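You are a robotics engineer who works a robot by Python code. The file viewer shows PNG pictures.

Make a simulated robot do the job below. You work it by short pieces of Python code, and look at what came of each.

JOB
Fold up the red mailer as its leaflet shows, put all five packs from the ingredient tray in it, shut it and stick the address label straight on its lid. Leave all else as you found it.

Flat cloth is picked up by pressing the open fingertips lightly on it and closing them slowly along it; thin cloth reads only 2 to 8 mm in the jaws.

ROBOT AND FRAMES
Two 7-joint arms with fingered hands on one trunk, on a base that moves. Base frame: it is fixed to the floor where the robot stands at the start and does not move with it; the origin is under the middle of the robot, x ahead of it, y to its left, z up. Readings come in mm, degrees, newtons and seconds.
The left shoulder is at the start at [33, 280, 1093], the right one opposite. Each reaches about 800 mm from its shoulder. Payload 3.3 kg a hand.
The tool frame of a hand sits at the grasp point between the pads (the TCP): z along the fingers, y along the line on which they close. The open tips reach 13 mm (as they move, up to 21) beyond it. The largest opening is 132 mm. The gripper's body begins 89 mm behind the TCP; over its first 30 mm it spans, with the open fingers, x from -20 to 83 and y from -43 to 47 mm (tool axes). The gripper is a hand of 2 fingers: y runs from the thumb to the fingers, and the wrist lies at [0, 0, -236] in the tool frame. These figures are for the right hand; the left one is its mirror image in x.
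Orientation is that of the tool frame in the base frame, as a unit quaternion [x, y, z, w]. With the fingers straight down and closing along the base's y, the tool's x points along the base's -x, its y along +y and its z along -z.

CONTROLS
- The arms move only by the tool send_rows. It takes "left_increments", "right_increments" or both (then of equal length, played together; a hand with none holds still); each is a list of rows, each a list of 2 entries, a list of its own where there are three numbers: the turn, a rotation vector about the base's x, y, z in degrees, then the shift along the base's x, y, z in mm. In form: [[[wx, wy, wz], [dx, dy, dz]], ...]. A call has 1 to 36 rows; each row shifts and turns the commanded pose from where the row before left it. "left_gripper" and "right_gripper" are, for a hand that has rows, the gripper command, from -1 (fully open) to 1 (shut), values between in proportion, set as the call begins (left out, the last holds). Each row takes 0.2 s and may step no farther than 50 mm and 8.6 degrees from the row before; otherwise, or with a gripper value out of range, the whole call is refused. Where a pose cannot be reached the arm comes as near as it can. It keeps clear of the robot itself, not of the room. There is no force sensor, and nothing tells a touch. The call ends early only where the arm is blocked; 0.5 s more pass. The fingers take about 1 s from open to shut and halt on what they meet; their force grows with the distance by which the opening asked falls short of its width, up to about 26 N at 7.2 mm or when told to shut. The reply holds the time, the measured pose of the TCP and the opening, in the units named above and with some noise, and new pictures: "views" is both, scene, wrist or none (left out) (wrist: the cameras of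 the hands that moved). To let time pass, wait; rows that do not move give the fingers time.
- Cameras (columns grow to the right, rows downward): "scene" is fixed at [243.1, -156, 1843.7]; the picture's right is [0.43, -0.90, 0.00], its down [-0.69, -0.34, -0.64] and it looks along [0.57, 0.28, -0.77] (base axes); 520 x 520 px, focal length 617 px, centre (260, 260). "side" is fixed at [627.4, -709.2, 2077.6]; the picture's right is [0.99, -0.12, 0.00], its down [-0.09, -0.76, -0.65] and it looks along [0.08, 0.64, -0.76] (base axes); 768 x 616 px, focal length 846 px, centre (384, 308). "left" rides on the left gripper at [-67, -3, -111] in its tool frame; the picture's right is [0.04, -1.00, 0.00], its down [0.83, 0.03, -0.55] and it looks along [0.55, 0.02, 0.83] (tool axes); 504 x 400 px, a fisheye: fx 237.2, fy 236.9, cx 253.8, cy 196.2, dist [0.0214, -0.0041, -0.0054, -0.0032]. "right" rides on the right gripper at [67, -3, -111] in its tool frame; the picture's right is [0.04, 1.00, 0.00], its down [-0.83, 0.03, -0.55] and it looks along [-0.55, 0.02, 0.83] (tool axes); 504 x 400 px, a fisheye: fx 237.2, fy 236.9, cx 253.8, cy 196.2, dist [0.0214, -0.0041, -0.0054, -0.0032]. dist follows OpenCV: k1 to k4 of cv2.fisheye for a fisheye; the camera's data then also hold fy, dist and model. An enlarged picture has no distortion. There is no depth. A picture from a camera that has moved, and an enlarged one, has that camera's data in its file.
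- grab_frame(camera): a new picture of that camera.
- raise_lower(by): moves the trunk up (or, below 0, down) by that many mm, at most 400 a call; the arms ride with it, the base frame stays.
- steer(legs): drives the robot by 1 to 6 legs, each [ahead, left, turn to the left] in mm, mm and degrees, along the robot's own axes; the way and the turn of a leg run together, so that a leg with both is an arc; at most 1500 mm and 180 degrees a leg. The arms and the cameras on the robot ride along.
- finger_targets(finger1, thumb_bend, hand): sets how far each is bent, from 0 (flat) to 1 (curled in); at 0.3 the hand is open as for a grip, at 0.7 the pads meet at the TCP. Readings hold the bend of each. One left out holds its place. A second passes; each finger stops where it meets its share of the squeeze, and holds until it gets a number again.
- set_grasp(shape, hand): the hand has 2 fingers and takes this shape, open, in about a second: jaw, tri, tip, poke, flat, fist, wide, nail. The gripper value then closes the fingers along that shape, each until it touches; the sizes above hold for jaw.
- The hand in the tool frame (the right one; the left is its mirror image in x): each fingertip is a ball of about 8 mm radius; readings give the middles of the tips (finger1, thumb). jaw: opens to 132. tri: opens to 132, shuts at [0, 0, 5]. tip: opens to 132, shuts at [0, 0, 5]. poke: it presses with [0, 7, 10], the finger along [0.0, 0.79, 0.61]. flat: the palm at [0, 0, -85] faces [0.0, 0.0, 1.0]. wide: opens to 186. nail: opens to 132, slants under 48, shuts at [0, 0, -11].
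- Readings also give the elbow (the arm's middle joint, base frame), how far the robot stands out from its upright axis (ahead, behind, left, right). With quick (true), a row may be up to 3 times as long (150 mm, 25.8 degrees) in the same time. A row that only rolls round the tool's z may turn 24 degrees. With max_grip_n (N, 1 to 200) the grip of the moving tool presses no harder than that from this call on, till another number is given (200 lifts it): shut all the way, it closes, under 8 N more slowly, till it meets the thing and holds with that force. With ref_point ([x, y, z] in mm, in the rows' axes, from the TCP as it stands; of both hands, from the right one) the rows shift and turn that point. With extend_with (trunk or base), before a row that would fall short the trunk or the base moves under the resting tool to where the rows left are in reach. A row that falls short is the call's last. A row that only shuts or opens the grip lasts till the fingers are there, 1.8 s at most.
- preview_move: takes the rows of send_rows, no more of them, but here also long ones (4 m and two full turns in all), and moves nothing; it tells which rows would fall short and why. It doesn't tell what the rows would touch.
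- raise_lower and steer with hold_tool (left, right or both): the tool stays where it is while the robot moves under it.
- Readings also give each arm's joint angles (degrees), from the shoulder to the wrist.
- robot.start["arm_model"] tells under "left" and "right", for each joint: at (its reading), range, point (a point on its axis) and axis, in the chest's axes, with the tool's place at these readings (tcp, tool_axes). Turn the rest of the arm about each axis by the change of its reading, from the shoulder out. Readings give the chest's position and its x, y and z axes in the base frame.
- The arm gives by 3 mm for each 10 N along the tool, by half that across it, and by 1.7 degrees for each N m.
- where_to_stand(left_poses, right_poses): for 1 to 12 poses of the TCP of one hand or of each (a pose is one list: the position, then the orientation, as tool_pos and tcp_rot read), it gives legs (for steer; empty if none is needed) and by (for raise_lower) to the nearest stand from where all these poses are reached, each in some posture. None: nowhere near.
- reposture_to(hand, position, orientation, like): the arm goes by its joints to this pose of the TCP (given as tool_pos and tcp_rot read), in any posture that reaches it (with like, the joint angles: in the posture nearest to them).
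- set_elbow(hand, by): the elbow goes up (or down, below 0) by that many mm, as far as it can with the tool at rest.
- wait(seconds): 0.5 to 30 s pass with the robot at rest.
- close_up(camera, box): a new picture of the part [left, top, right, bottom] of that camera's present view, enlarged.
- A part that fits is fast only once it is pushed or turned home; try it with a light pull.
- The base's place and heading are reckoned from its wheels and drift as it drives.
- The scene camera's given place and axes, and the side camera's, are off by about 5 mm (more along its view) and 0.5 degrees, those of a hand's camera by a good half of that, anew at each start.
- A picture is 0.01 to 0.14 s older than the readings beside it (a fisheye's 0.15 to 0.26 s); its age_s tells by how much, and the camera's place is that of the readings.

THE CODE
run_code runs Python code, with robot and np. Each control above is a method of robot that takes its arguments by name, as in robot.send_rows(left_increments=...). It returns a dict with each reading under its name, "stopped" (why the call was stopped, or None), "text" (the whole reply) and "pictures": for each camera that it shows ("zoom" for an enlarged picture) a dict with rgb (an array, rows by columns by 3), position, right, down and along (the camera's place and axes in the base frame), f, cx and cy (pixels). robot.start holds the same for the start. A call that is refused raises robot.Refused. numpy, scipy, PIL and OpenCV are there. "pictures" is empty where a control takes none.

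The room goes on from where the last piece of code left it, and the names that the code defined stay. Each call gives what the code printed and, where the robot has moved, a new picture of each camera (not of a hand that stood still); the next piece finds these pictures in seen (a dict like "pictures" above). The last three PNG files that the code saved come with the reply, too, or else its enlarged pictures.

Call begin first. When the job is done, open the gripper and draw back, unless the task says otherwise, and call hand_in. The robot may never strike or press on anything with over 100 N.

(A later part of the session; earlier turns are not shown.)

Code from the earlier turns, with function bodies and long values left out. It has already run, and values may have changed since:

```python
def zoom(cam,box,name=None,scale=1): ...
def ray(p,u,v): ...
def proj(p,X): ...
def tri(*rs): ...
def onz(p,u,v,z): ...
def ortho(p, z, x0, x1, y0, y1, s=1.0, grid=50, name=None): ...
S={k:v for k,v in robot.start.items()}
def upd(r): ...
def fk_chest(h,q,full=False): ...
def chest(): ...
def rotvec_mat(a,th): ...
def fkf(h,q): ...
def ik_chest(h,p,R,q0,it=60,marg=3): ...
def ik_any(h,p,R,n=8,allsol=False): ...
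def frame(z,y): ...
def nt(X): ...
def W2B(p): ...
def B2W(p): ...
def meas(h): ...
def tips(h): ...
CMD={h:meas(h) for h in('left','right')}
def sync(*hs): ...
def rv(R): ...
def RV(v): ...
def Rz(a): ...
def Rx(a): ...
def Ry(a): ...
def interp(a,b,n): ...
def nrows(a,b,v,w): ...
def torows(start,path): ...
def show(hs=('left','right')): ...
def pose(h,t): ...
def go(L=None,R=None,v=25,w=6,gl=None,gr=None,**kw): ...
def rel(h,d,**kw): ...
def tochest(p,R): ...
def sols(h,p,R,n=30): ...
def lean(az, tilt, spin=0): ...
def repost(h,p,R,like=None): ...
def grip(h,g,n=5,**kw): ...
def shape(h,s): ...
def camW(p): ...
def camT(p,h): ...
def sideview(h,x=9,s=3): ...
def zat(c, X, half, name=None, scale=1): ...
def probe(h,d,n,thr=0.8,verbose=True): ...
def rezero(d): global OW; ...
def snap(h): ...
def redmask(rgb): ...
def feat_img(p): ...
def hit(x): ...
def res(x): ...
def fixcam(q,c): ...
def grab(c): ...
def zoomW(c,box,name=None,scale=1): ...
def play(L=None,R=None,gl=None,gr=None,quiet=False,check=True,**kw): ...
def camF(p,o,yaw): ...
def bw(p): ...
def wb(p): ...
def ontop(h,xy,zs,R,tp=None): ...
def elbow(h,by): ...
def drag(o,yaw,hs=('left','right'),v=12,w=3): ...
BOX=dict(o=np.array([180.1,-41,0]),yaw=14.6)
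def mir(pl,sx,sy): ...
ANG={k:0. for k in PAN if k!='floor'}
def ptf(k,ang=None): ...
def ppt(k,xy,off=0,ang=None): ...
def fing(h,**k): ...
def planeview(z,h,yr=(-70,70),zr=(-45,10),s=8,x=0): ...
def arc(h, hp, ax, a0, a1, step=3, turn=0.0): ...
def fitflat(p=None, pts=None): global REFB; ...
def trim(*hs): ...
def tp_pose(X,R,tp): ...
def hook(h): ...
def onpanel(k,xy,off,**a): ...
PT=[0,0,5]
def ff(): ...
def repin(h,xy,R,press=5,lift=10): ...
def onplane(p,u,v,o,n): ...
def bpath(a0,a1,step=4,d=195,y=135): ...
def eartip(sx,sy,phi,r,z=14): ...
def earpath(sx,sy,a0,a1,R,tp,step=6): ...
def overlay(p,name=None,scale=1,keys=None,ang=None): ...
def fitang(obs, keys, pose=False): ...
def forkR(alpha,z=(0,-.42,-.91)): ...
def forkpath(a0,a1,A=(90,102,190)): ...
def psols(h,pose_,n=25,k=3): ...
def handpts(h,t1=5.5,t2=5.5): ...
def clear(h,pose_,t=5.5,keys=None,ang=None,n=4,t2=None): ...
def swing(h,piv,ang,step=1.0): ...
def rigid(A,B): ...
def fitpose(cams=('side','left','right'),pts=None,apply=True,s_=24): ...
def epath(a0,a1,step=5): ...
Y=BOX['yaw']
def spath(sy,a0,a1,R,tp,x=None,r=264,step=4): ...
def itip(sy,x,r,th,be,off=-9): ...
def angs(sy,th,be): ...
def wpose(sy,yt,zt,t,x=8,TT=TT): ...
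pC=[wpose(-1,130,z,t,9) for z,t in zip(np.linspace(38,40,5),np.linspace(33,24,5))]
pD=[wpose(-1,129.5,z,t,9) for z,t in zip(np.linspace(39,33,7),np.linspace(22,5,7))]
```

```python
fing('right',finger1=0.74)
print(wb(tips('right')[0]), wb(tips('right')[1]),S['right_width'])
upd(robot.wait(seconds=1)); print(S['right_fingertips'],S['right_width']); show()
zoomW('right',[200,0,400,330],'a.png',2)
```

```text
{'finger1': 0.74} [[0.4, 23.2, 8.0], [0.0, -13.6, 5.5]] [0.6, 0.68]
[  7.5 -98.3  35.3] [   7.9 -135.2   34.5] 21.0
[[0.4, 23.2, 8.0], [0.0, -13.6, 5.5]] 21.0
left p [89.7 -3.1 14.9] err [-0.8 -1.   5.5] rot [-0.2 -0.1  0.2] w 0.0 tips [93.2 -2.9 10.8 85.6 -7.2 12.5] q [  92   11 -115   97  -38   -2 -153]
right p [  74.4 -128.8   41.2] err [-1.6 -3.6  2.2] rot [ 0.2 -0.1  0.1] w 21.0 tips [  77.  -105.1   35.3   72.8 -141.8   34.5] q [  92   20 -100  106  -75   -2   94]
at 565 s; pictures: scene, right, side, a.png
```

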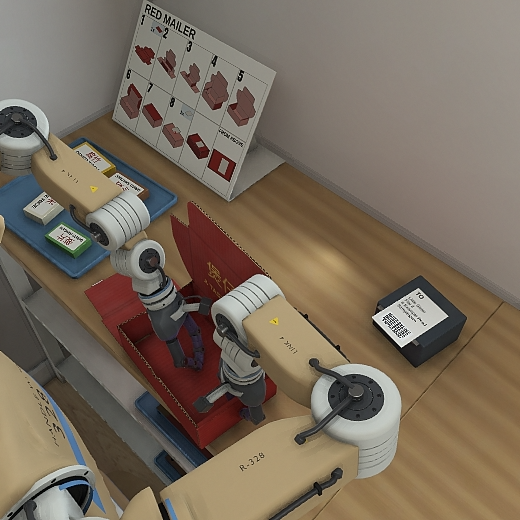

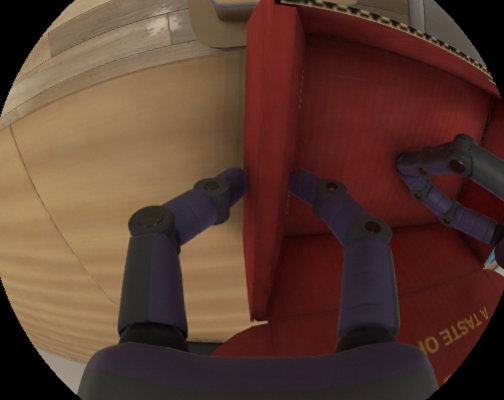

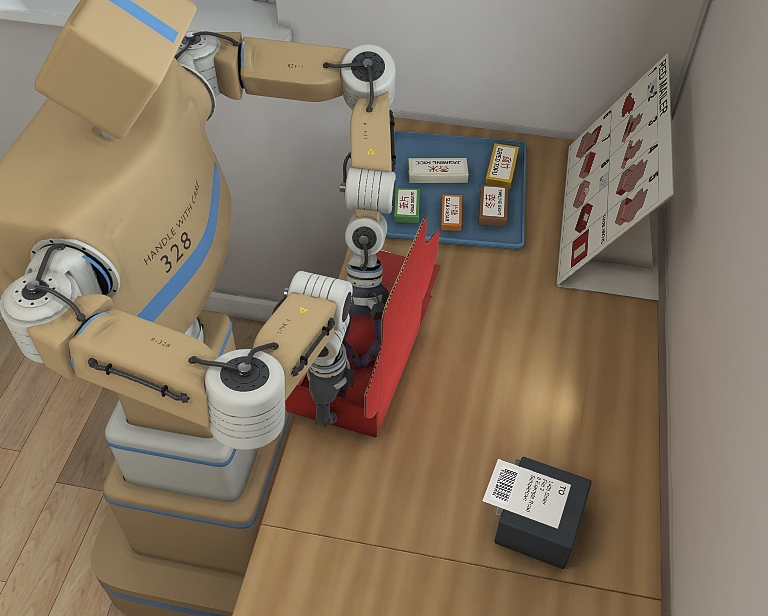

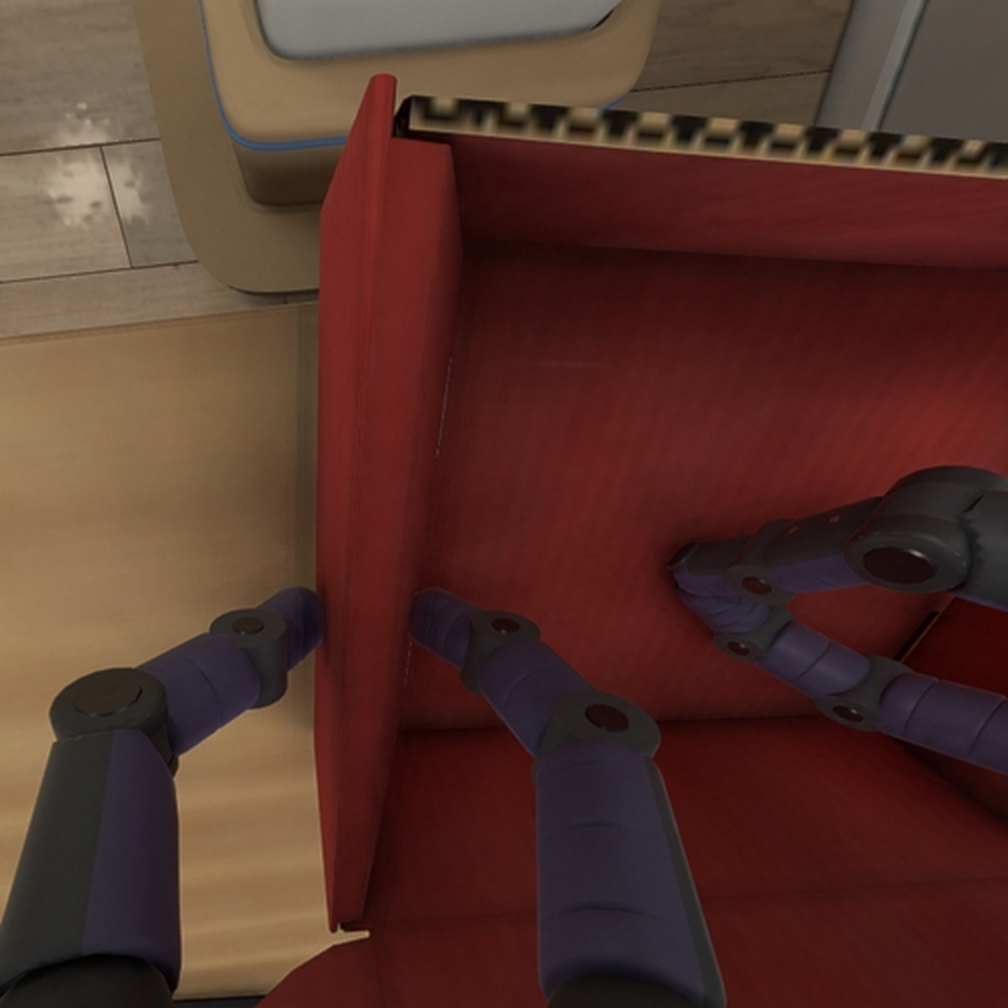

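```python
grip('right',1,8,max_grip_n=200)
print(S['right_fingertips'],S['right_width'],wb(tips('right')[0]), wb(tips('right')[1]))
zoomW('right',[200,0,400,330],'a.png',2)
```

```text
right p [  73.9 -128.7   38.2] err [-2.1 -3.4 -0.8] rot [-0.2  0.1  0.1] w 8.1 tips [  75.4 -118.4   35.5   73.1 -137.5   34.7] q [  92   19 -100  106  -76   -2   94]
[[-0.2, 10.1, 3.6], [-0.3, -9.1, 2.7]] 8.1 [   7.6 -111.7   35.5] [   7.7 -130.9   34.7]
at 567 s; pictures: scene, right, side, a.png
```

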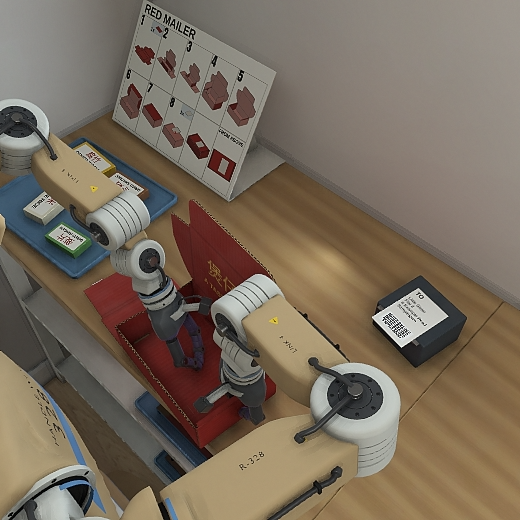

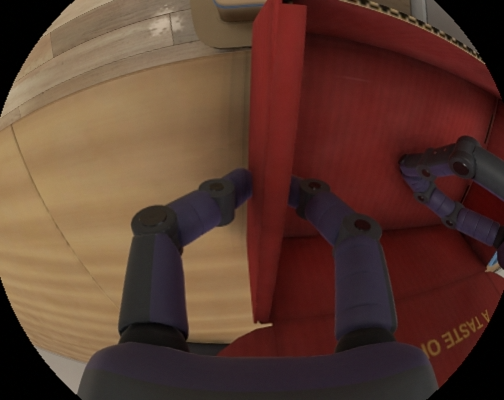

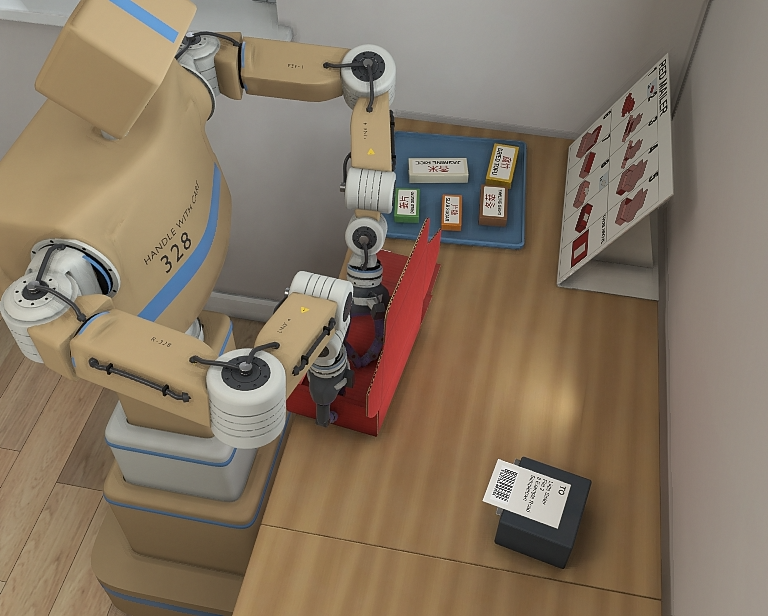

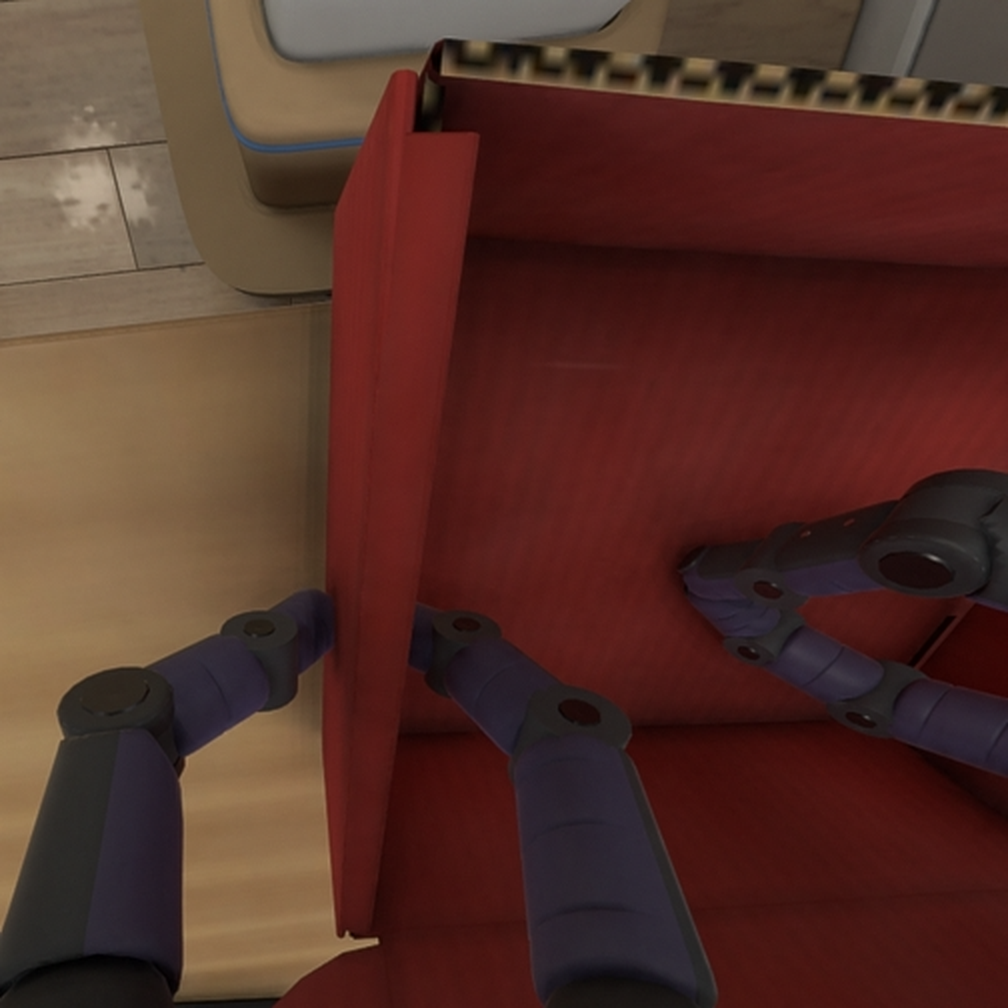

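```python
grip('right',0.0,6)
print(S['right_fingertips'],S['right_width'],wb(tips('right')[0]), wb(tips('right')[1]))
upd(robot.wait(seconds=1))
ANG.update(pR=90,iR=90)
zoomW('right',[200,0,400,330],'a.png',1.5)
zoomW('left',[0,0,504,400],'b.png',2)
```

```text
right p [  74.1 -127.6   40. ] err [-1.9 -2.3  1. ] rot [-0.2 -0.1  0. ] w 65.1 tips [  78.8  -87.1   38.1   69.  -168.6   33. ] q [  92   19 -100  106  -76   -2   94]
[[0.4, 40.4, 5.3], [-0.1, -41.8, 3.5]] 65.1 [  7.  -80.2  38.1] [   7.5 -162.3   33. ]
at 571 s; pictures: scene, right, side, a.png, b.png
```

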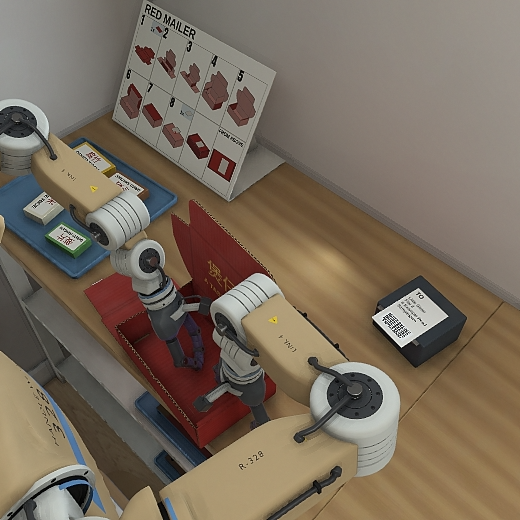

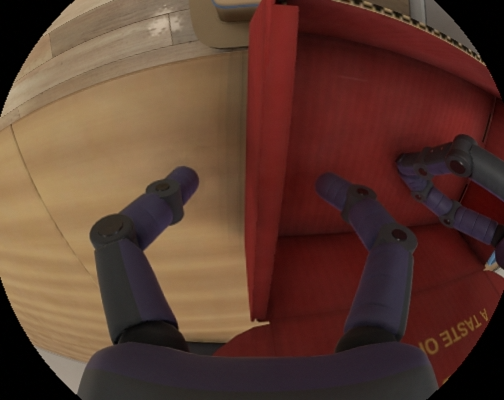

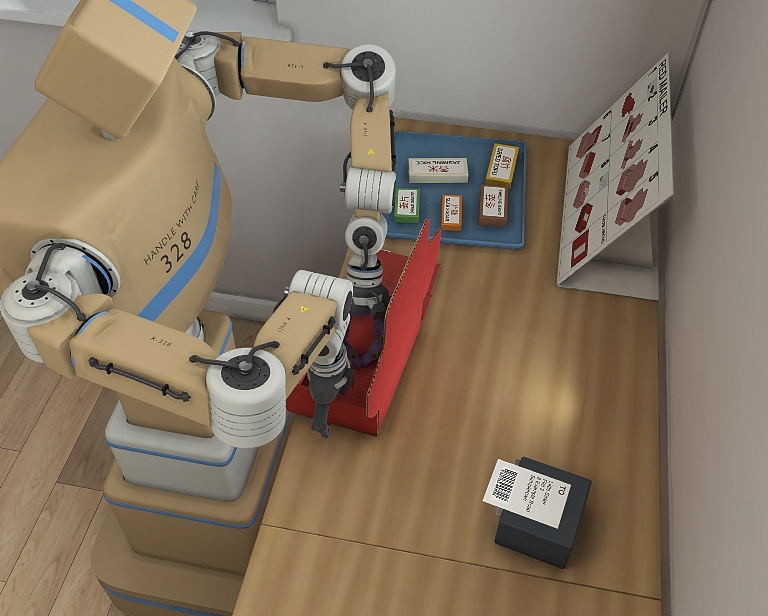

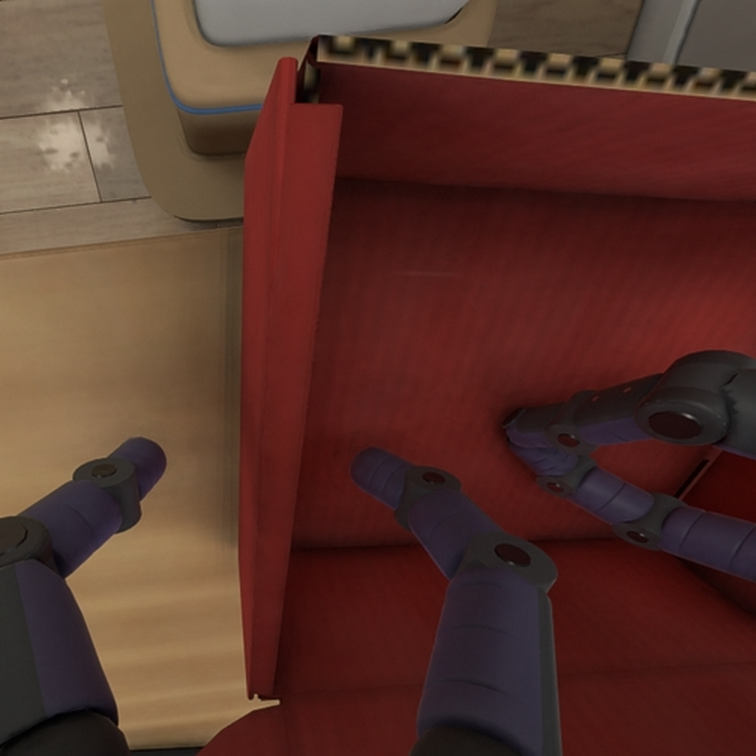

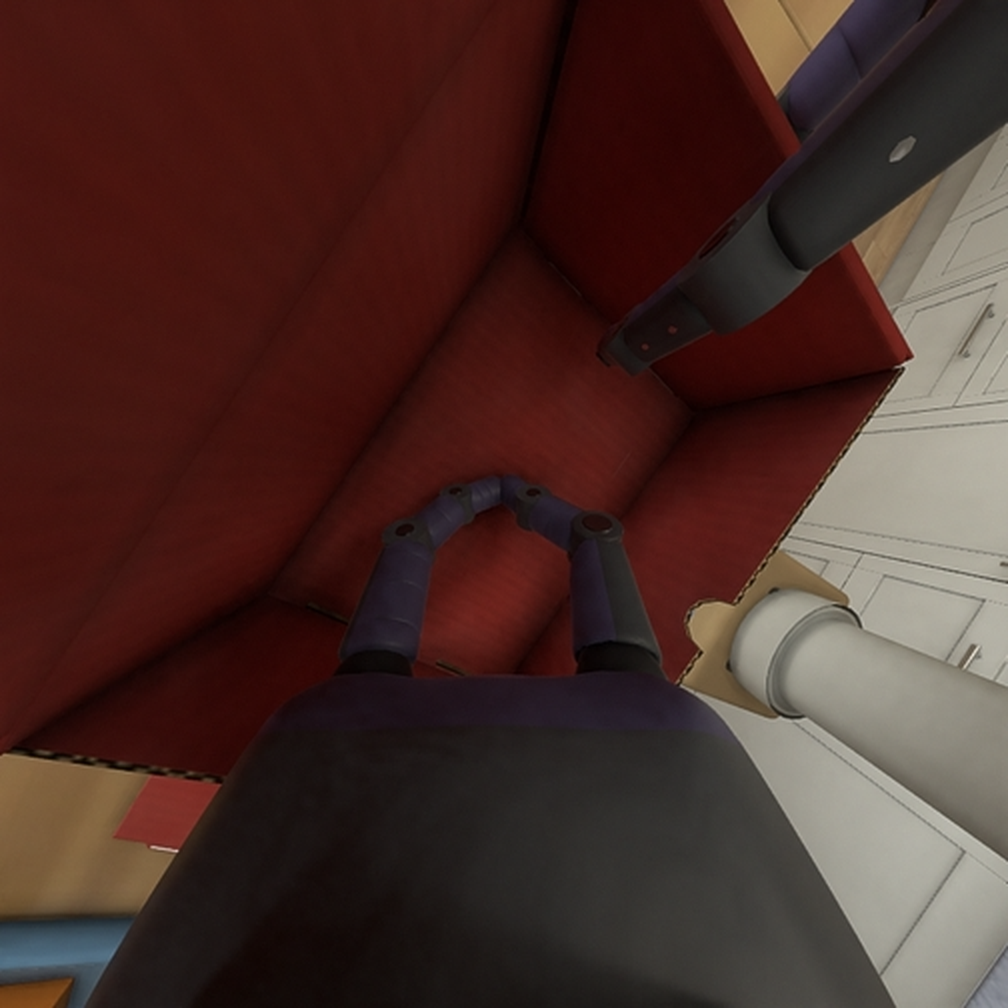

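```python
zoomW('left',[250,90,370,210],'b.png',1.5)
print(spath.__code__.co_filename, angs.__code__.co_filename)
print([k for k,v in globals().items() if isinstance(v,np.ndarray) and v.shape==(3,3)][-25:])
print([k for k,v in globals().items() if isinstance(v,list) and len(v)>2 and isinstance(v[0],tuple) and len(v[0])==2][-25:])
import linecache
ks=[k for k in linecache.cache if 'piece' in k or k.startswith('<')]
print(ks[-20:])
```

```text
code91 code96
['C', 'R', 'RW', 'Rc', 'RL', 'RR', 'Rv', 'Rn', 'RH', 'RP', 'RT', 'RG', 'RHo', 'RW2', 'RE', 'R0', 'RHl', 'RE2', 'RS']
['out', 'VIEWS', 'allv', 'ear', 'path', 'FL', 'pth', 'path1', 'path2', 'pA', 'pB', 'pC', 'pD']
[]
at 571 s; pictures: b.png
```

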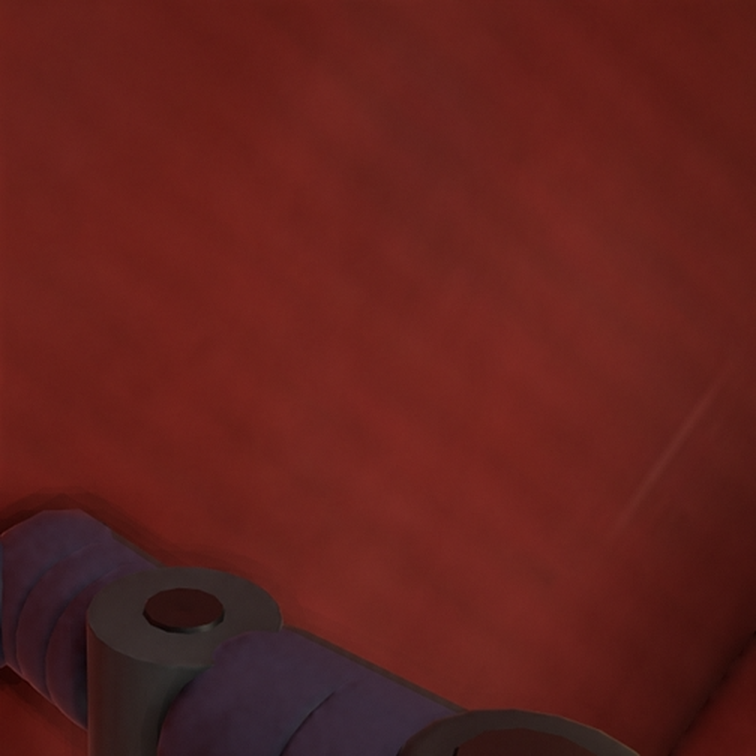

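```python
zat('left',bw([10,-115,3]),45,'b.png',1.5)
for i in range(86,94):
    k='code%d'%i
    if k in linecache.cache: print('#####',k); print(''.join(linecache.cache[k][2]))
```

```text
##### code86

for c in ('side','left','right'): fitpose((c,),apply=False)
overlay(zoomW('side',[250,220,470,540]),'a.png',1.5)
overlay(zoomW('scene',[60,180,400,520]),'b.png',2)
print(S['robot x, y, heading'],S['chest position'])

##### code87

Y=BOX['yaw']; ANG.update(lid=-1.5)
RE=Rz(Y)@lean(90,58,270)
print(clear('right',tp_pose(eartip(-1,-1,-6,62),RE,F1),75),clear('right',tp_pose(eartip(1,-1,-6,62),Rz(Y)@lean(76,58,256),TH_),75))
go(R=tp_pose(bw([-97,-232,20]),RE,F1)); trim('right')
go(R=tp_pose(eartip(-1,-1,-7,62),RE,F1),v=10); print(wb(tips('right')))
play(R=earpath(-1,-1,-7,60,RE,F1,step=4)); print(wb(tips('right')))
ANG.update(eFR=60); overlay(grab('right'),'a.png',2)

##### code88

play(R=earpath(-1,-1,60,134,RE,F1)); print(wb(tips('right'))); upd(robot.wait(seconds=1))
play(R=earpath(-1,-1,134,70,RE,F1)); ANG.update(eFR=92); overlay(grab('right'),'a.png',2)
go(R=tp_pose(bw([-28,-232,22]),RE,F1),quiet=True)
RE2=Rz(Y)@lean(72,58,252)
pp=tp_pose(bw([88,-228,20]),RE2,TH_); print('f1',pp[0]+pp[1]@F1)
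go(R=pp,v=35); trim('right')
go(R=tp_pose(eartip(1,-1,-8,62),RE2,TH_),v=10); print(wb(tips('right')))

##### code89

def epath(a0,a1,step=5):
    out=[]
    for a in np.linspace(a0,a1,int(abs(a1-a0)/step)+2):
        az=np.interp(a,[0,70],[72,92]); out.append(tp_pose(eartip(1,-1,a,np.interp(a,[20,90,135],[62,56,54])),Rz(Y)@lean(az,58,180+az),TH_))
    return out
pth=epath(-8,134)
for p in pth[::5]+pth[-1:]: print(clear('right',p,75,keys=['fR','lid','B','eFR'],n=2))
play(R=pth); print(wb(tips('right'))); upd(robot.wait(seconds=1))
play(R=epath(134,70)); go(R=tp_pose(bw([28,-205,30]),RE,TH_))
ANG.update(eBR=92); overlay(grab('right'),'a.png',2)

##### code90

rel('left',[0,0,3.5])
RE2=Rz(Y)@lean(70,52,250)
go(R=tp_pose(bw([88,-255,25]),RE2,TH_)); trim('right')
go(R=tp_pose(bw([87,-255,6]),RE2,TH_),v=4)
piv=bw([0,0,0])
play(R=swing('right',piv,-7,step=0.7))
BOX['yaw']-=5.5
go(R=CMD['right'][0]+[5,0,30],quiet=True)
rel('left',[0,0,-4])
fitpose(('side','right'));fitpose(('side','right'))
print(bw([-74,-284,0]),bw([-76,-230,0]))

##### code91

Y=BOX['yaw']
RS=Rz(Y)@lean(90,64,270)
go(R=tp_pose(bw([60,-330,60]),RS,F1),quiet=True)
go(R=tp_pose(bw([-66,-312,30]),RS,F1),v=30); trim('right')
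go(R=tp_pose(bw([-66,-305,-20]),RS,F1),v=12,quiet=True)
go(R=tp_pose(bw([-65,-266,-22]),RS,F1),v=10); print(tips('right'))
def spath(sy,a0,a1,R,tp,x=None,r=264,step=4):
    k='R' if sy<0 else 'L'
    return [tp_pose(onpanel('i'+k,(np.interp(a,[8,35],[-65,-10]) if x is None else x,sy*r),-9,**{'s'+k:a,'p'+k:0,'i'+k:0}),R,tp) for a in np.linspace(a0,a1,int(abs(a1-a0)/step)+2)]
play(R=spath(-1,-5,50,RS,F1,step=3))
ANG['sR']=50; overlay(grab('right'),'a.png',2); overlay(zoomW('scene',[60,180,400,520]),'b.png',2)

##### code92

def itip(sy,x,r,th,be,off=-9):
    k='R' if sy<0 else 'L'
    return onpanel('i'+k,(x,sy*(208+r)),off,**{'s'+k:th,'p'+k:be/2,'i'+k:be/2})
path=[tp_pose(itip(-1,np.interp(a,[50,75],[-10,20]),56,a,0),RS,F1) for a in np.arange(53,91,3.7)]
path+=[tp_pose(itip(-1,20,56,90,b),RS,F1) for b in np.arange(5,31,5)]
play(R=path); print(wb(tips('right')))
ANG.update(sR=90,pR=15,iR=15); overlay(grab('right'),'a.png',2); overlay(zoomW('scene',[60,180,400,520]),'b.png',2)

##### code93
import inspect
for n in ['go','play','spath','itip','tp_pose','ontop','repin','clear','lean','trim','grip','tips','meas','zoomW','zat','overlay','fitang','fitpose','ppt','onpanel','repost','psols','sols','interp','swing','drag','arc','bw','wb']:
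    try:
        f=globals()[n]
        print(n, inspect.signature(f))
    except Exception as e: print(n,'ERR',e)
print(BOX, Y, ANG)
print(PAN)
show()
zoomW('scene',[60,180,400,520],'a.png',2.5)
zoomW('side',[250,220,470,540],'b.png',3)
at 571 s; pictures: b.png
```

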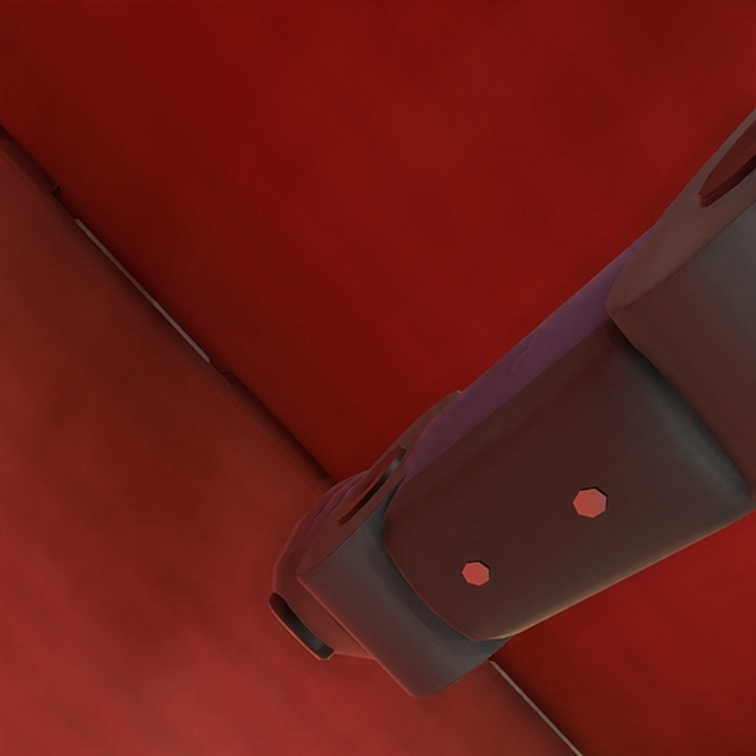

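```python
trim('right')
Rg=Rz(Y)@lean(90,2,0)
go(R=tp_pose(bw([4,-122,24]),Rg,PT),v=6,w=2)
grip('right',1,9,max_grip_n=200); print(S['right_fingertips'],wb(tips('right')))
rel('left',[0,0,4.2])
show()
zoomW('side',[250,220,470,540],'b.png',1.3)
```

```text
right p [  71.  -126.3   29.2] err [0.5 2.  0.2] rot [0.1 0.1 0.1] w 65.3 tips [  75.7  -86.    25.4   65.9 -167.7   24.2] q [  96   16 -105  105  -73    1   97]
right p [  70.3 -128.    27.8] err [-0.2  0.4 -1.2] rot [0.1 0.1 0.1] w 7.5 tips [  71.8 -118.5   23.7   69.5 -137.2   24. ] q [  96   16 -105  105  -73    0   97]
[[-0.3, 9.4, 4.4], [-0.4, -9.4, 3.5]] [[   4.  -112.2   23.7]
 [   4.1 -131.    24. ]]
left p [90.  -2.1 16. ] err [-0.4 -0.1  2.4] rot [-0.1 -0.2  0.1] w 0.0 tips [94.1 -2.1 12.  85.9 -6.2 13.6] q [  93   12 -114   99  -39   -2 -152]
left p [90.  -2.1 16. ] err [-0.4 -0.1  2.4] rot [-0.1 -0.2  0.1] w 0.0 tips [94.1 -2.1 12.  85.9 -6.2 13.6] q [  93   12 -114   99  -39   -2 -152]
right p [  70.6 -127.9   27.8] err [ 0.1  0.5 -1.2] rot [0.2 0.2 0.2] w 7.5 tips [  72.  -118.3   23.    69.8 -137.1   23.9] q [  96   16 -105  105  -73    0   97]
at 577 s; pictures: scene, right, side, b.png
```

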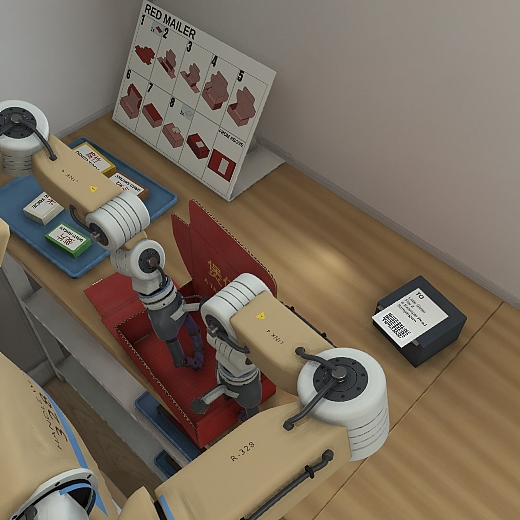

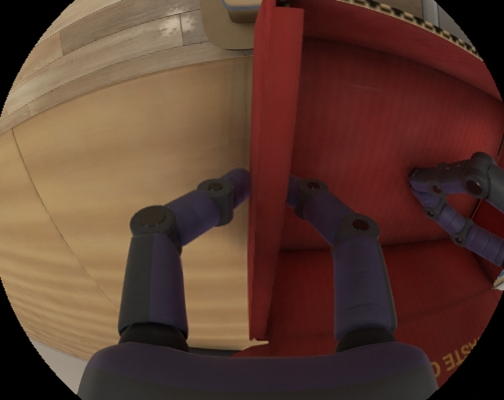

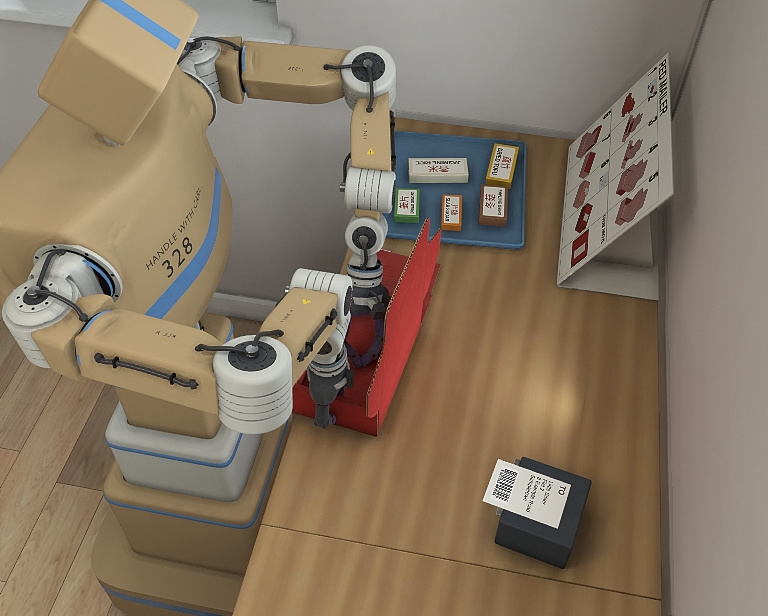

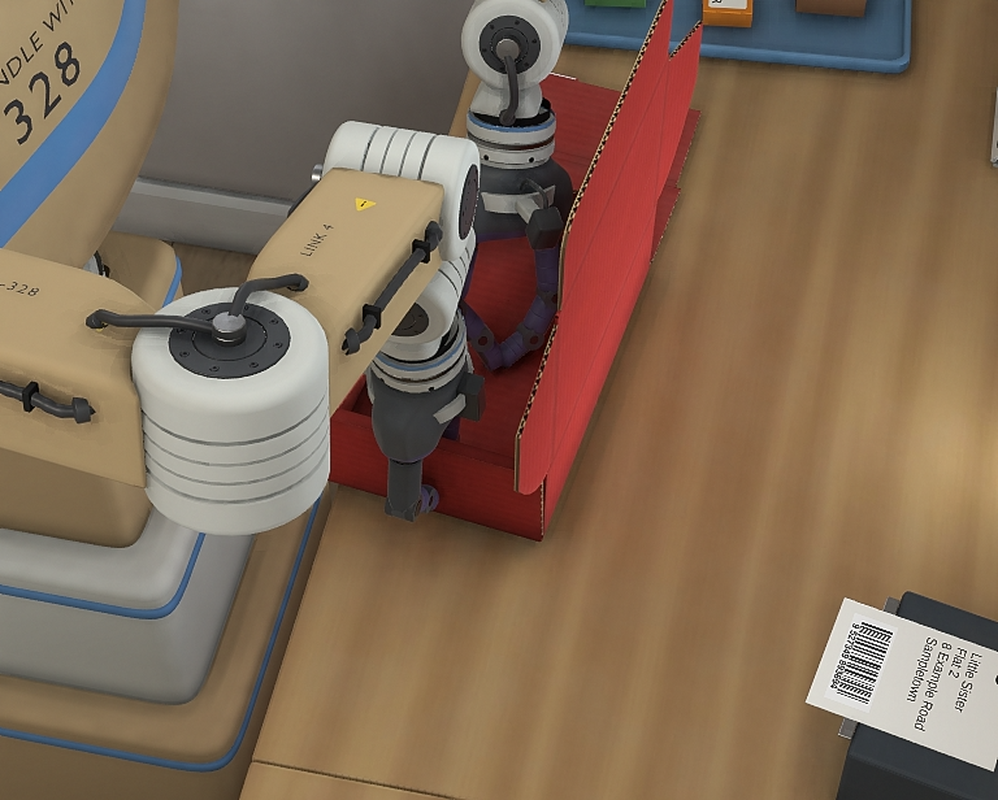

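```python
piv=np.array([90,-4,0.]); d=15.2
o2=piv+Rz(d)@(BOX['o']-piv)
drag(o2,BOX['yaw']+d,v=5,w=1.2)
ANG.update(F=88)
overlay(zoomW('side',[250,220,470,540]),'a.png',1.3)
overlay(zoomW('scene',[60,180,400,520]),'b.png',2)
```

```text
left p [90.4 -2.  16.2] err [0.5 0.  2.6] rot [-0.2  0.2 -0.1] w 0.0 tips [94.5 -0.  11.7 87.4 -7.  13.9] q [  93   12 -111  104  -43  -13 -134]
right p [ 103.5 -127.9   26.7] err [-0.4  1.2 -2.3] rot [ 0.1 -0.  -0. ] w 7.5 tips [ 102.3 -118.3   21.8  105.6 -138.3   23.5] q [ 100   13 -112   97  -68    7   76]
at 580 s; pictures: scene, right, left, side, a.png, b.png
```

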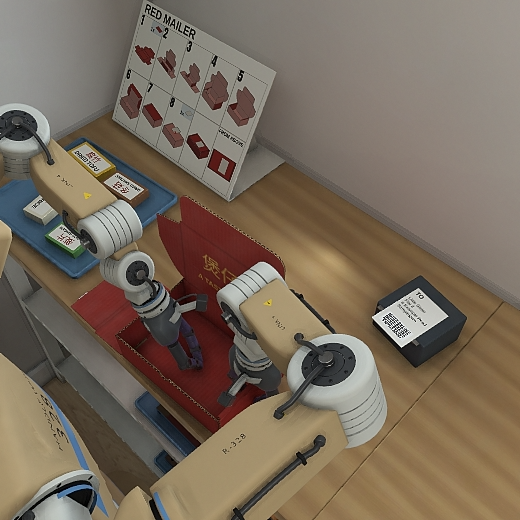

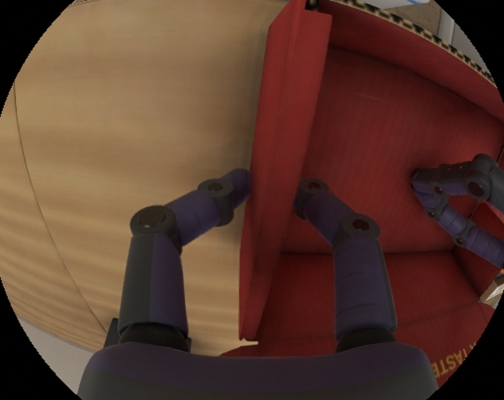

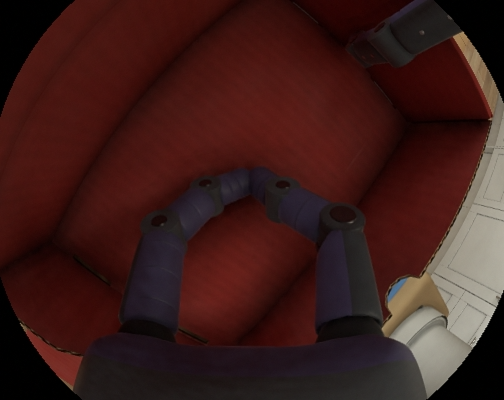

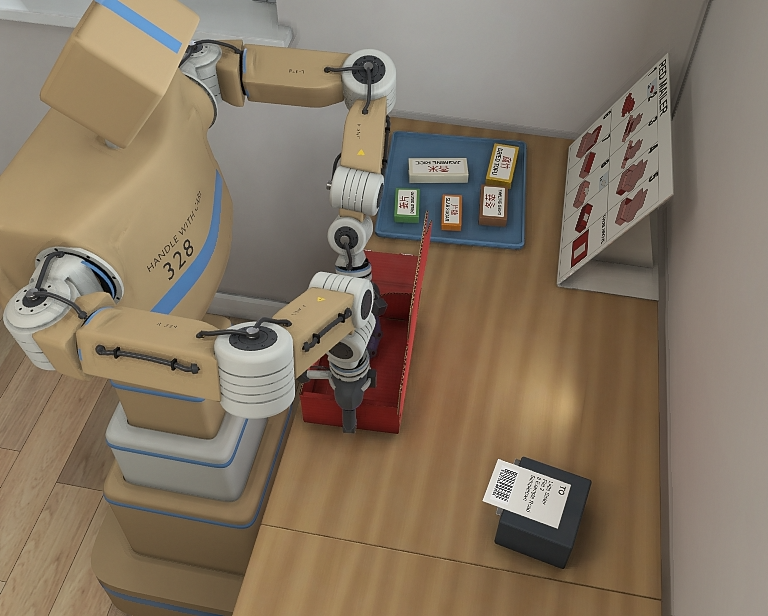

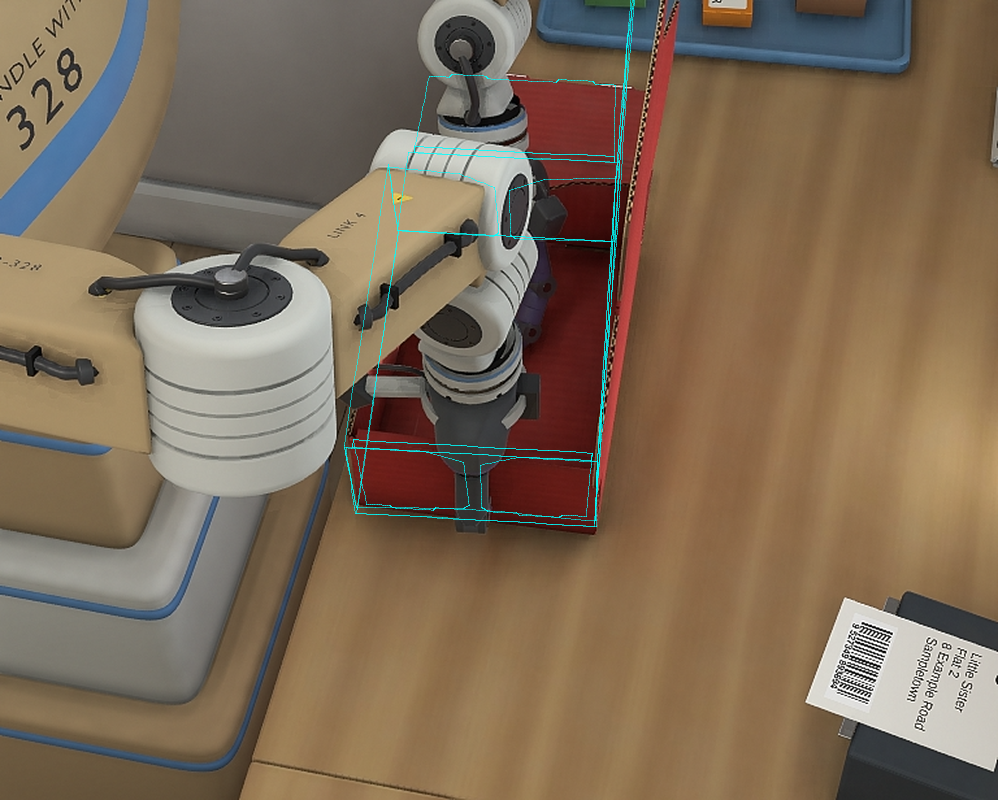

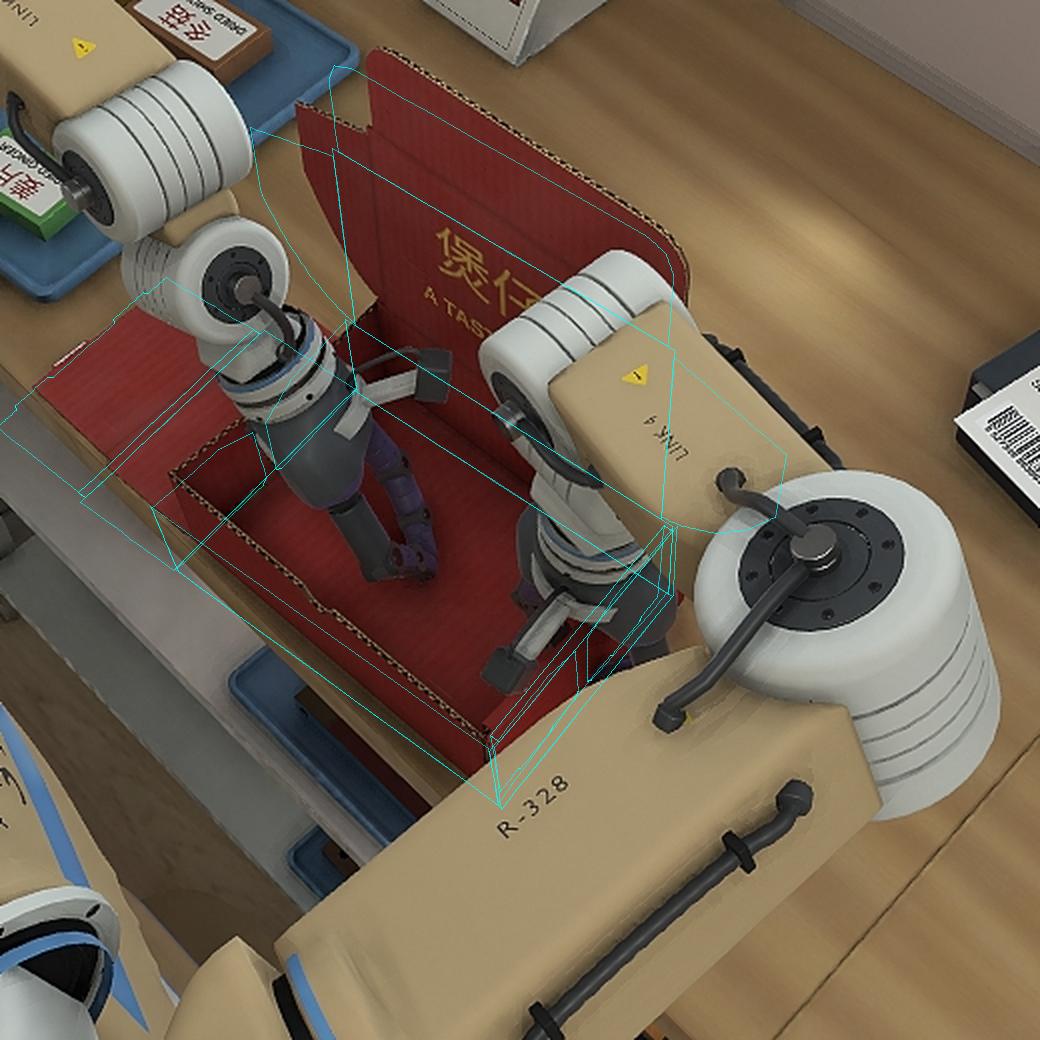

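```python
go(L=CMD['left'][0]+[-4,8,30],quiet=True)
go(L=CMD['left'][0]+[-25,60,110],quiet=True)
go(L=np.array([30,200,190.]))
go(R=CMD['right'][0]+[0,0,-1],quiet=True)
pa=zoomW('side',[250,220,470,540],'a.png',1.5); pb=zoomW('scene',[60,180,400,520],'b.png',2)
overlay(pa,'a.png',1.5); overlay(pb,'b.png',2)
```

```text
left p [ 29.4 197.1 192.9] err [-0.6 -2.9  2.9] rot [-0.1  0.3 -0.2] w 0.0 tips [ 33.6 199.1 188.4  26.5 192.1 190.6] q [ 122   59 -101  139  -60   16 -134]
at 585 s; pictures: scene, left, side, a.png, b.png
```

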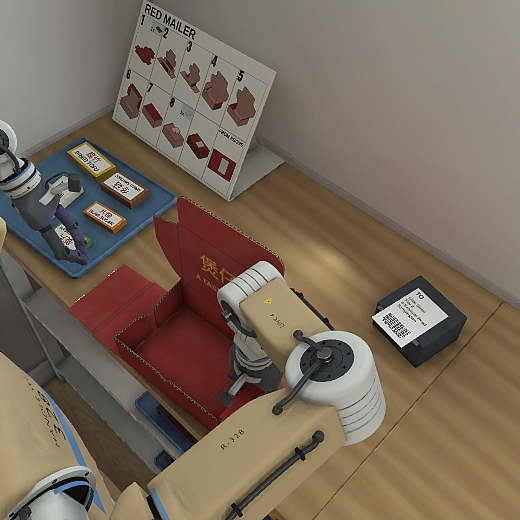

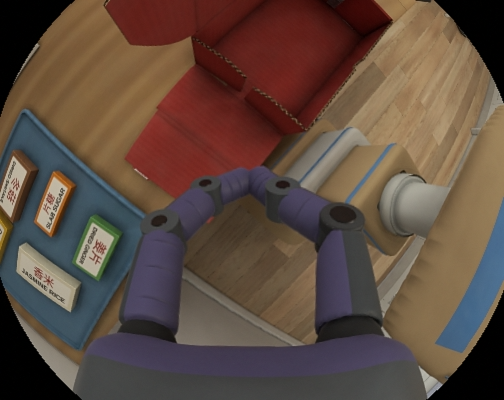

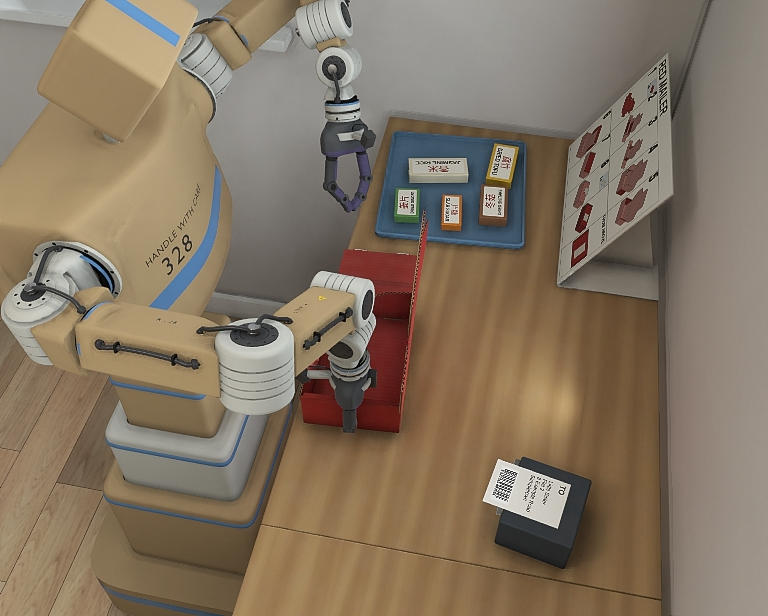

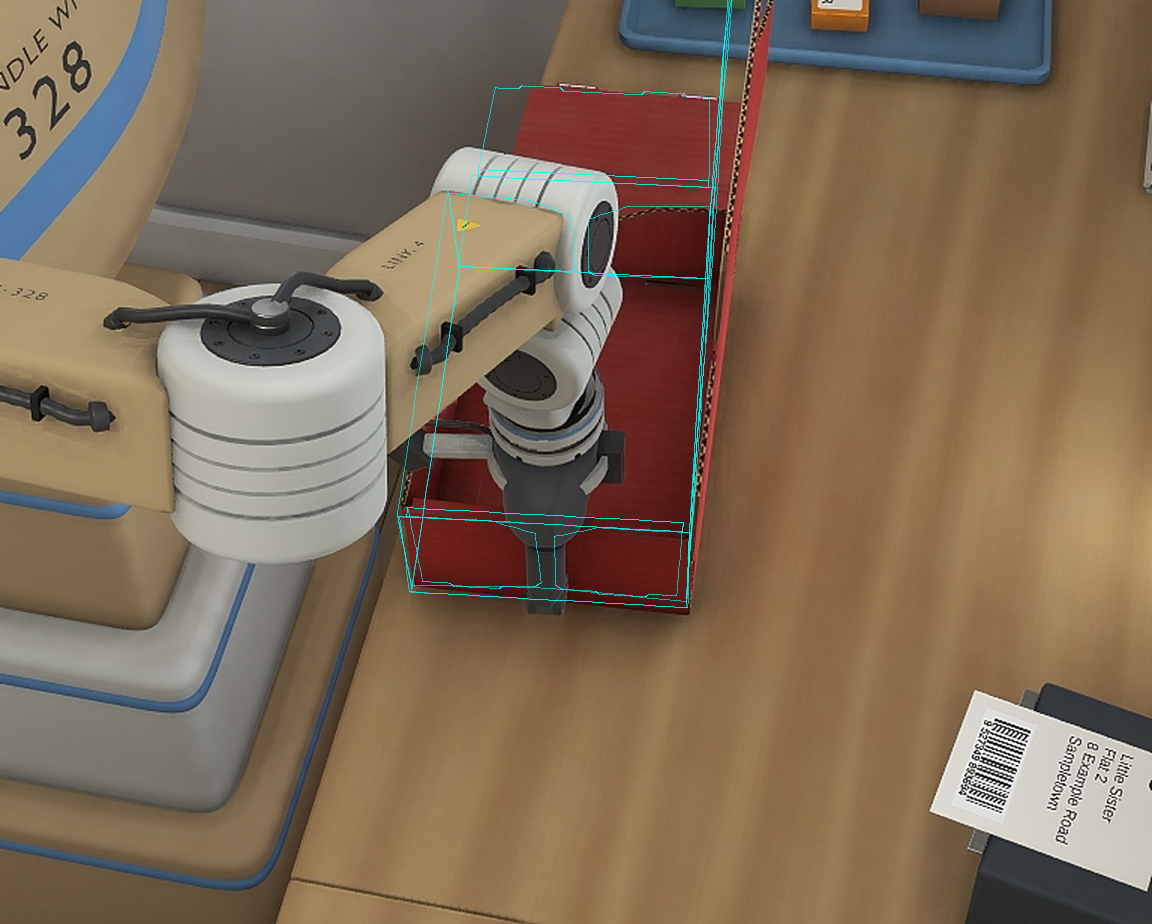

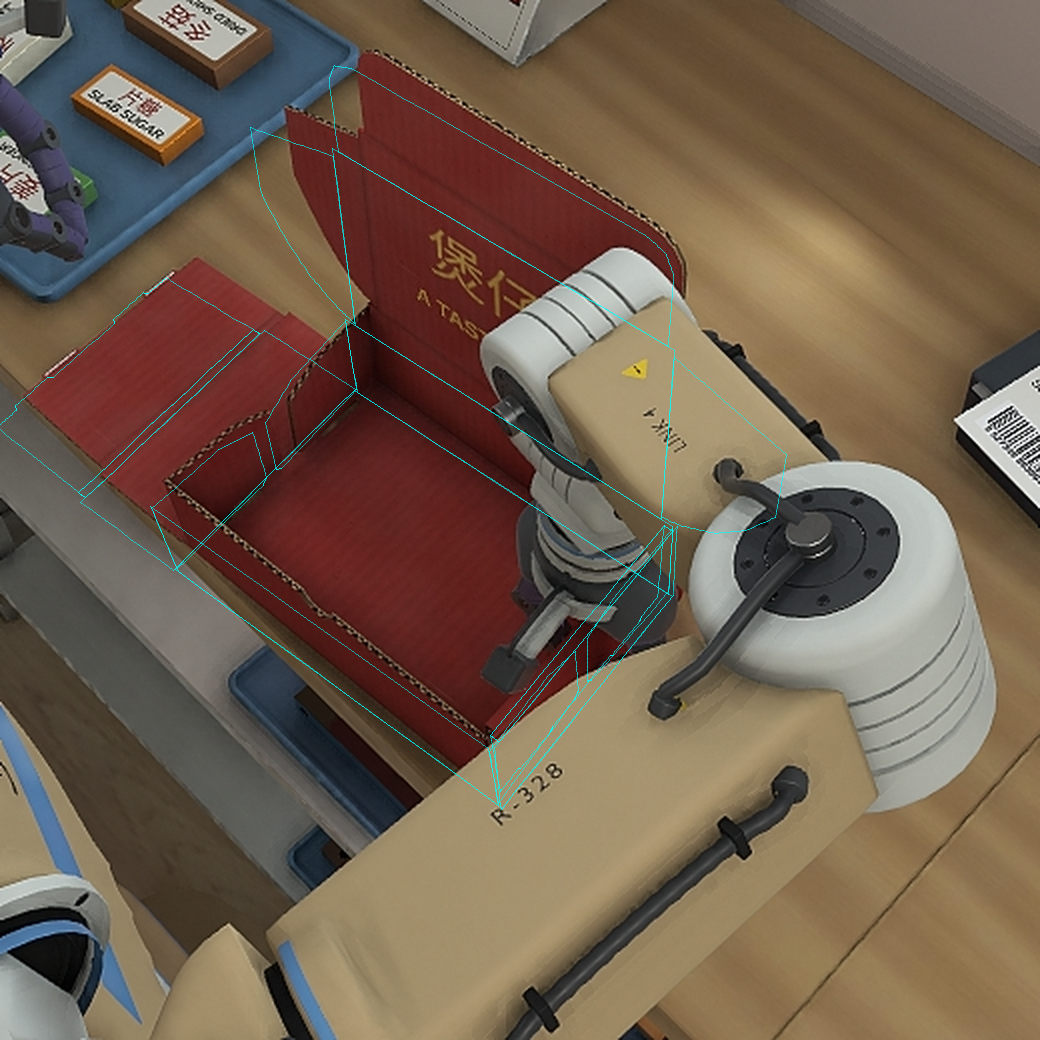

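```python
def O(p,s,k,xy,uv): return (p,k,xy,(uv[0]/s,uv[1]/s))
fitang([O(pb,2,'iL',(74,284),(196,258)),O(pb,2,'iL',(-74,284),(27,398)),O(pb,2,'sL',(81,202),(289,312)),O(pa,1.5,'iL',(-74,284),(529,86)),O(pa,1.5,'iL',(74,284),(738,102)),O(pa,1.5,'floor',(81,-124.5),(690,612)),O(pa,1.5,'floor',(-81,-124.5),(414,591))],[],pose=True)
print(bw([-74,284,0]),wb(tips('right')))
p,R=CMD['right']
go(R=(p+[-4,0,0],Rz(3.6)@R),v=1,w=0.6)
BOX['yaw']+=3.3; BOX['o']=BOX['o']+[-11,0,0]
pa=zoomW('side',[250,220,470,540]); pb=zoomW('scene',[60,180,400,520])
overlay(pa,'a.png',1.5); overlay(pb,'b.png',2)
```

```text
{} [91.7 -7.6  0. ] 5.0 res [1.  3.6 1.8 0.2 3.9 2.1 2. ]
[ -6.8 268.9   0. ] [[   1.4 -111.1   22.6]
 [   2.6 -130.6   23.6]]
right p [ 100.8 -127.4   27.3] err [ 0.9  1.7 -0.7] rot [-0.3 -0.1 -0.4] w 7.1 tips [  99.1 -117.9   22.4  103.2 -137.    23.4] q [  99   13 -113   97  -67    6   73]
at 587 s; pictures: scene, right, side, a.png, b.png
```

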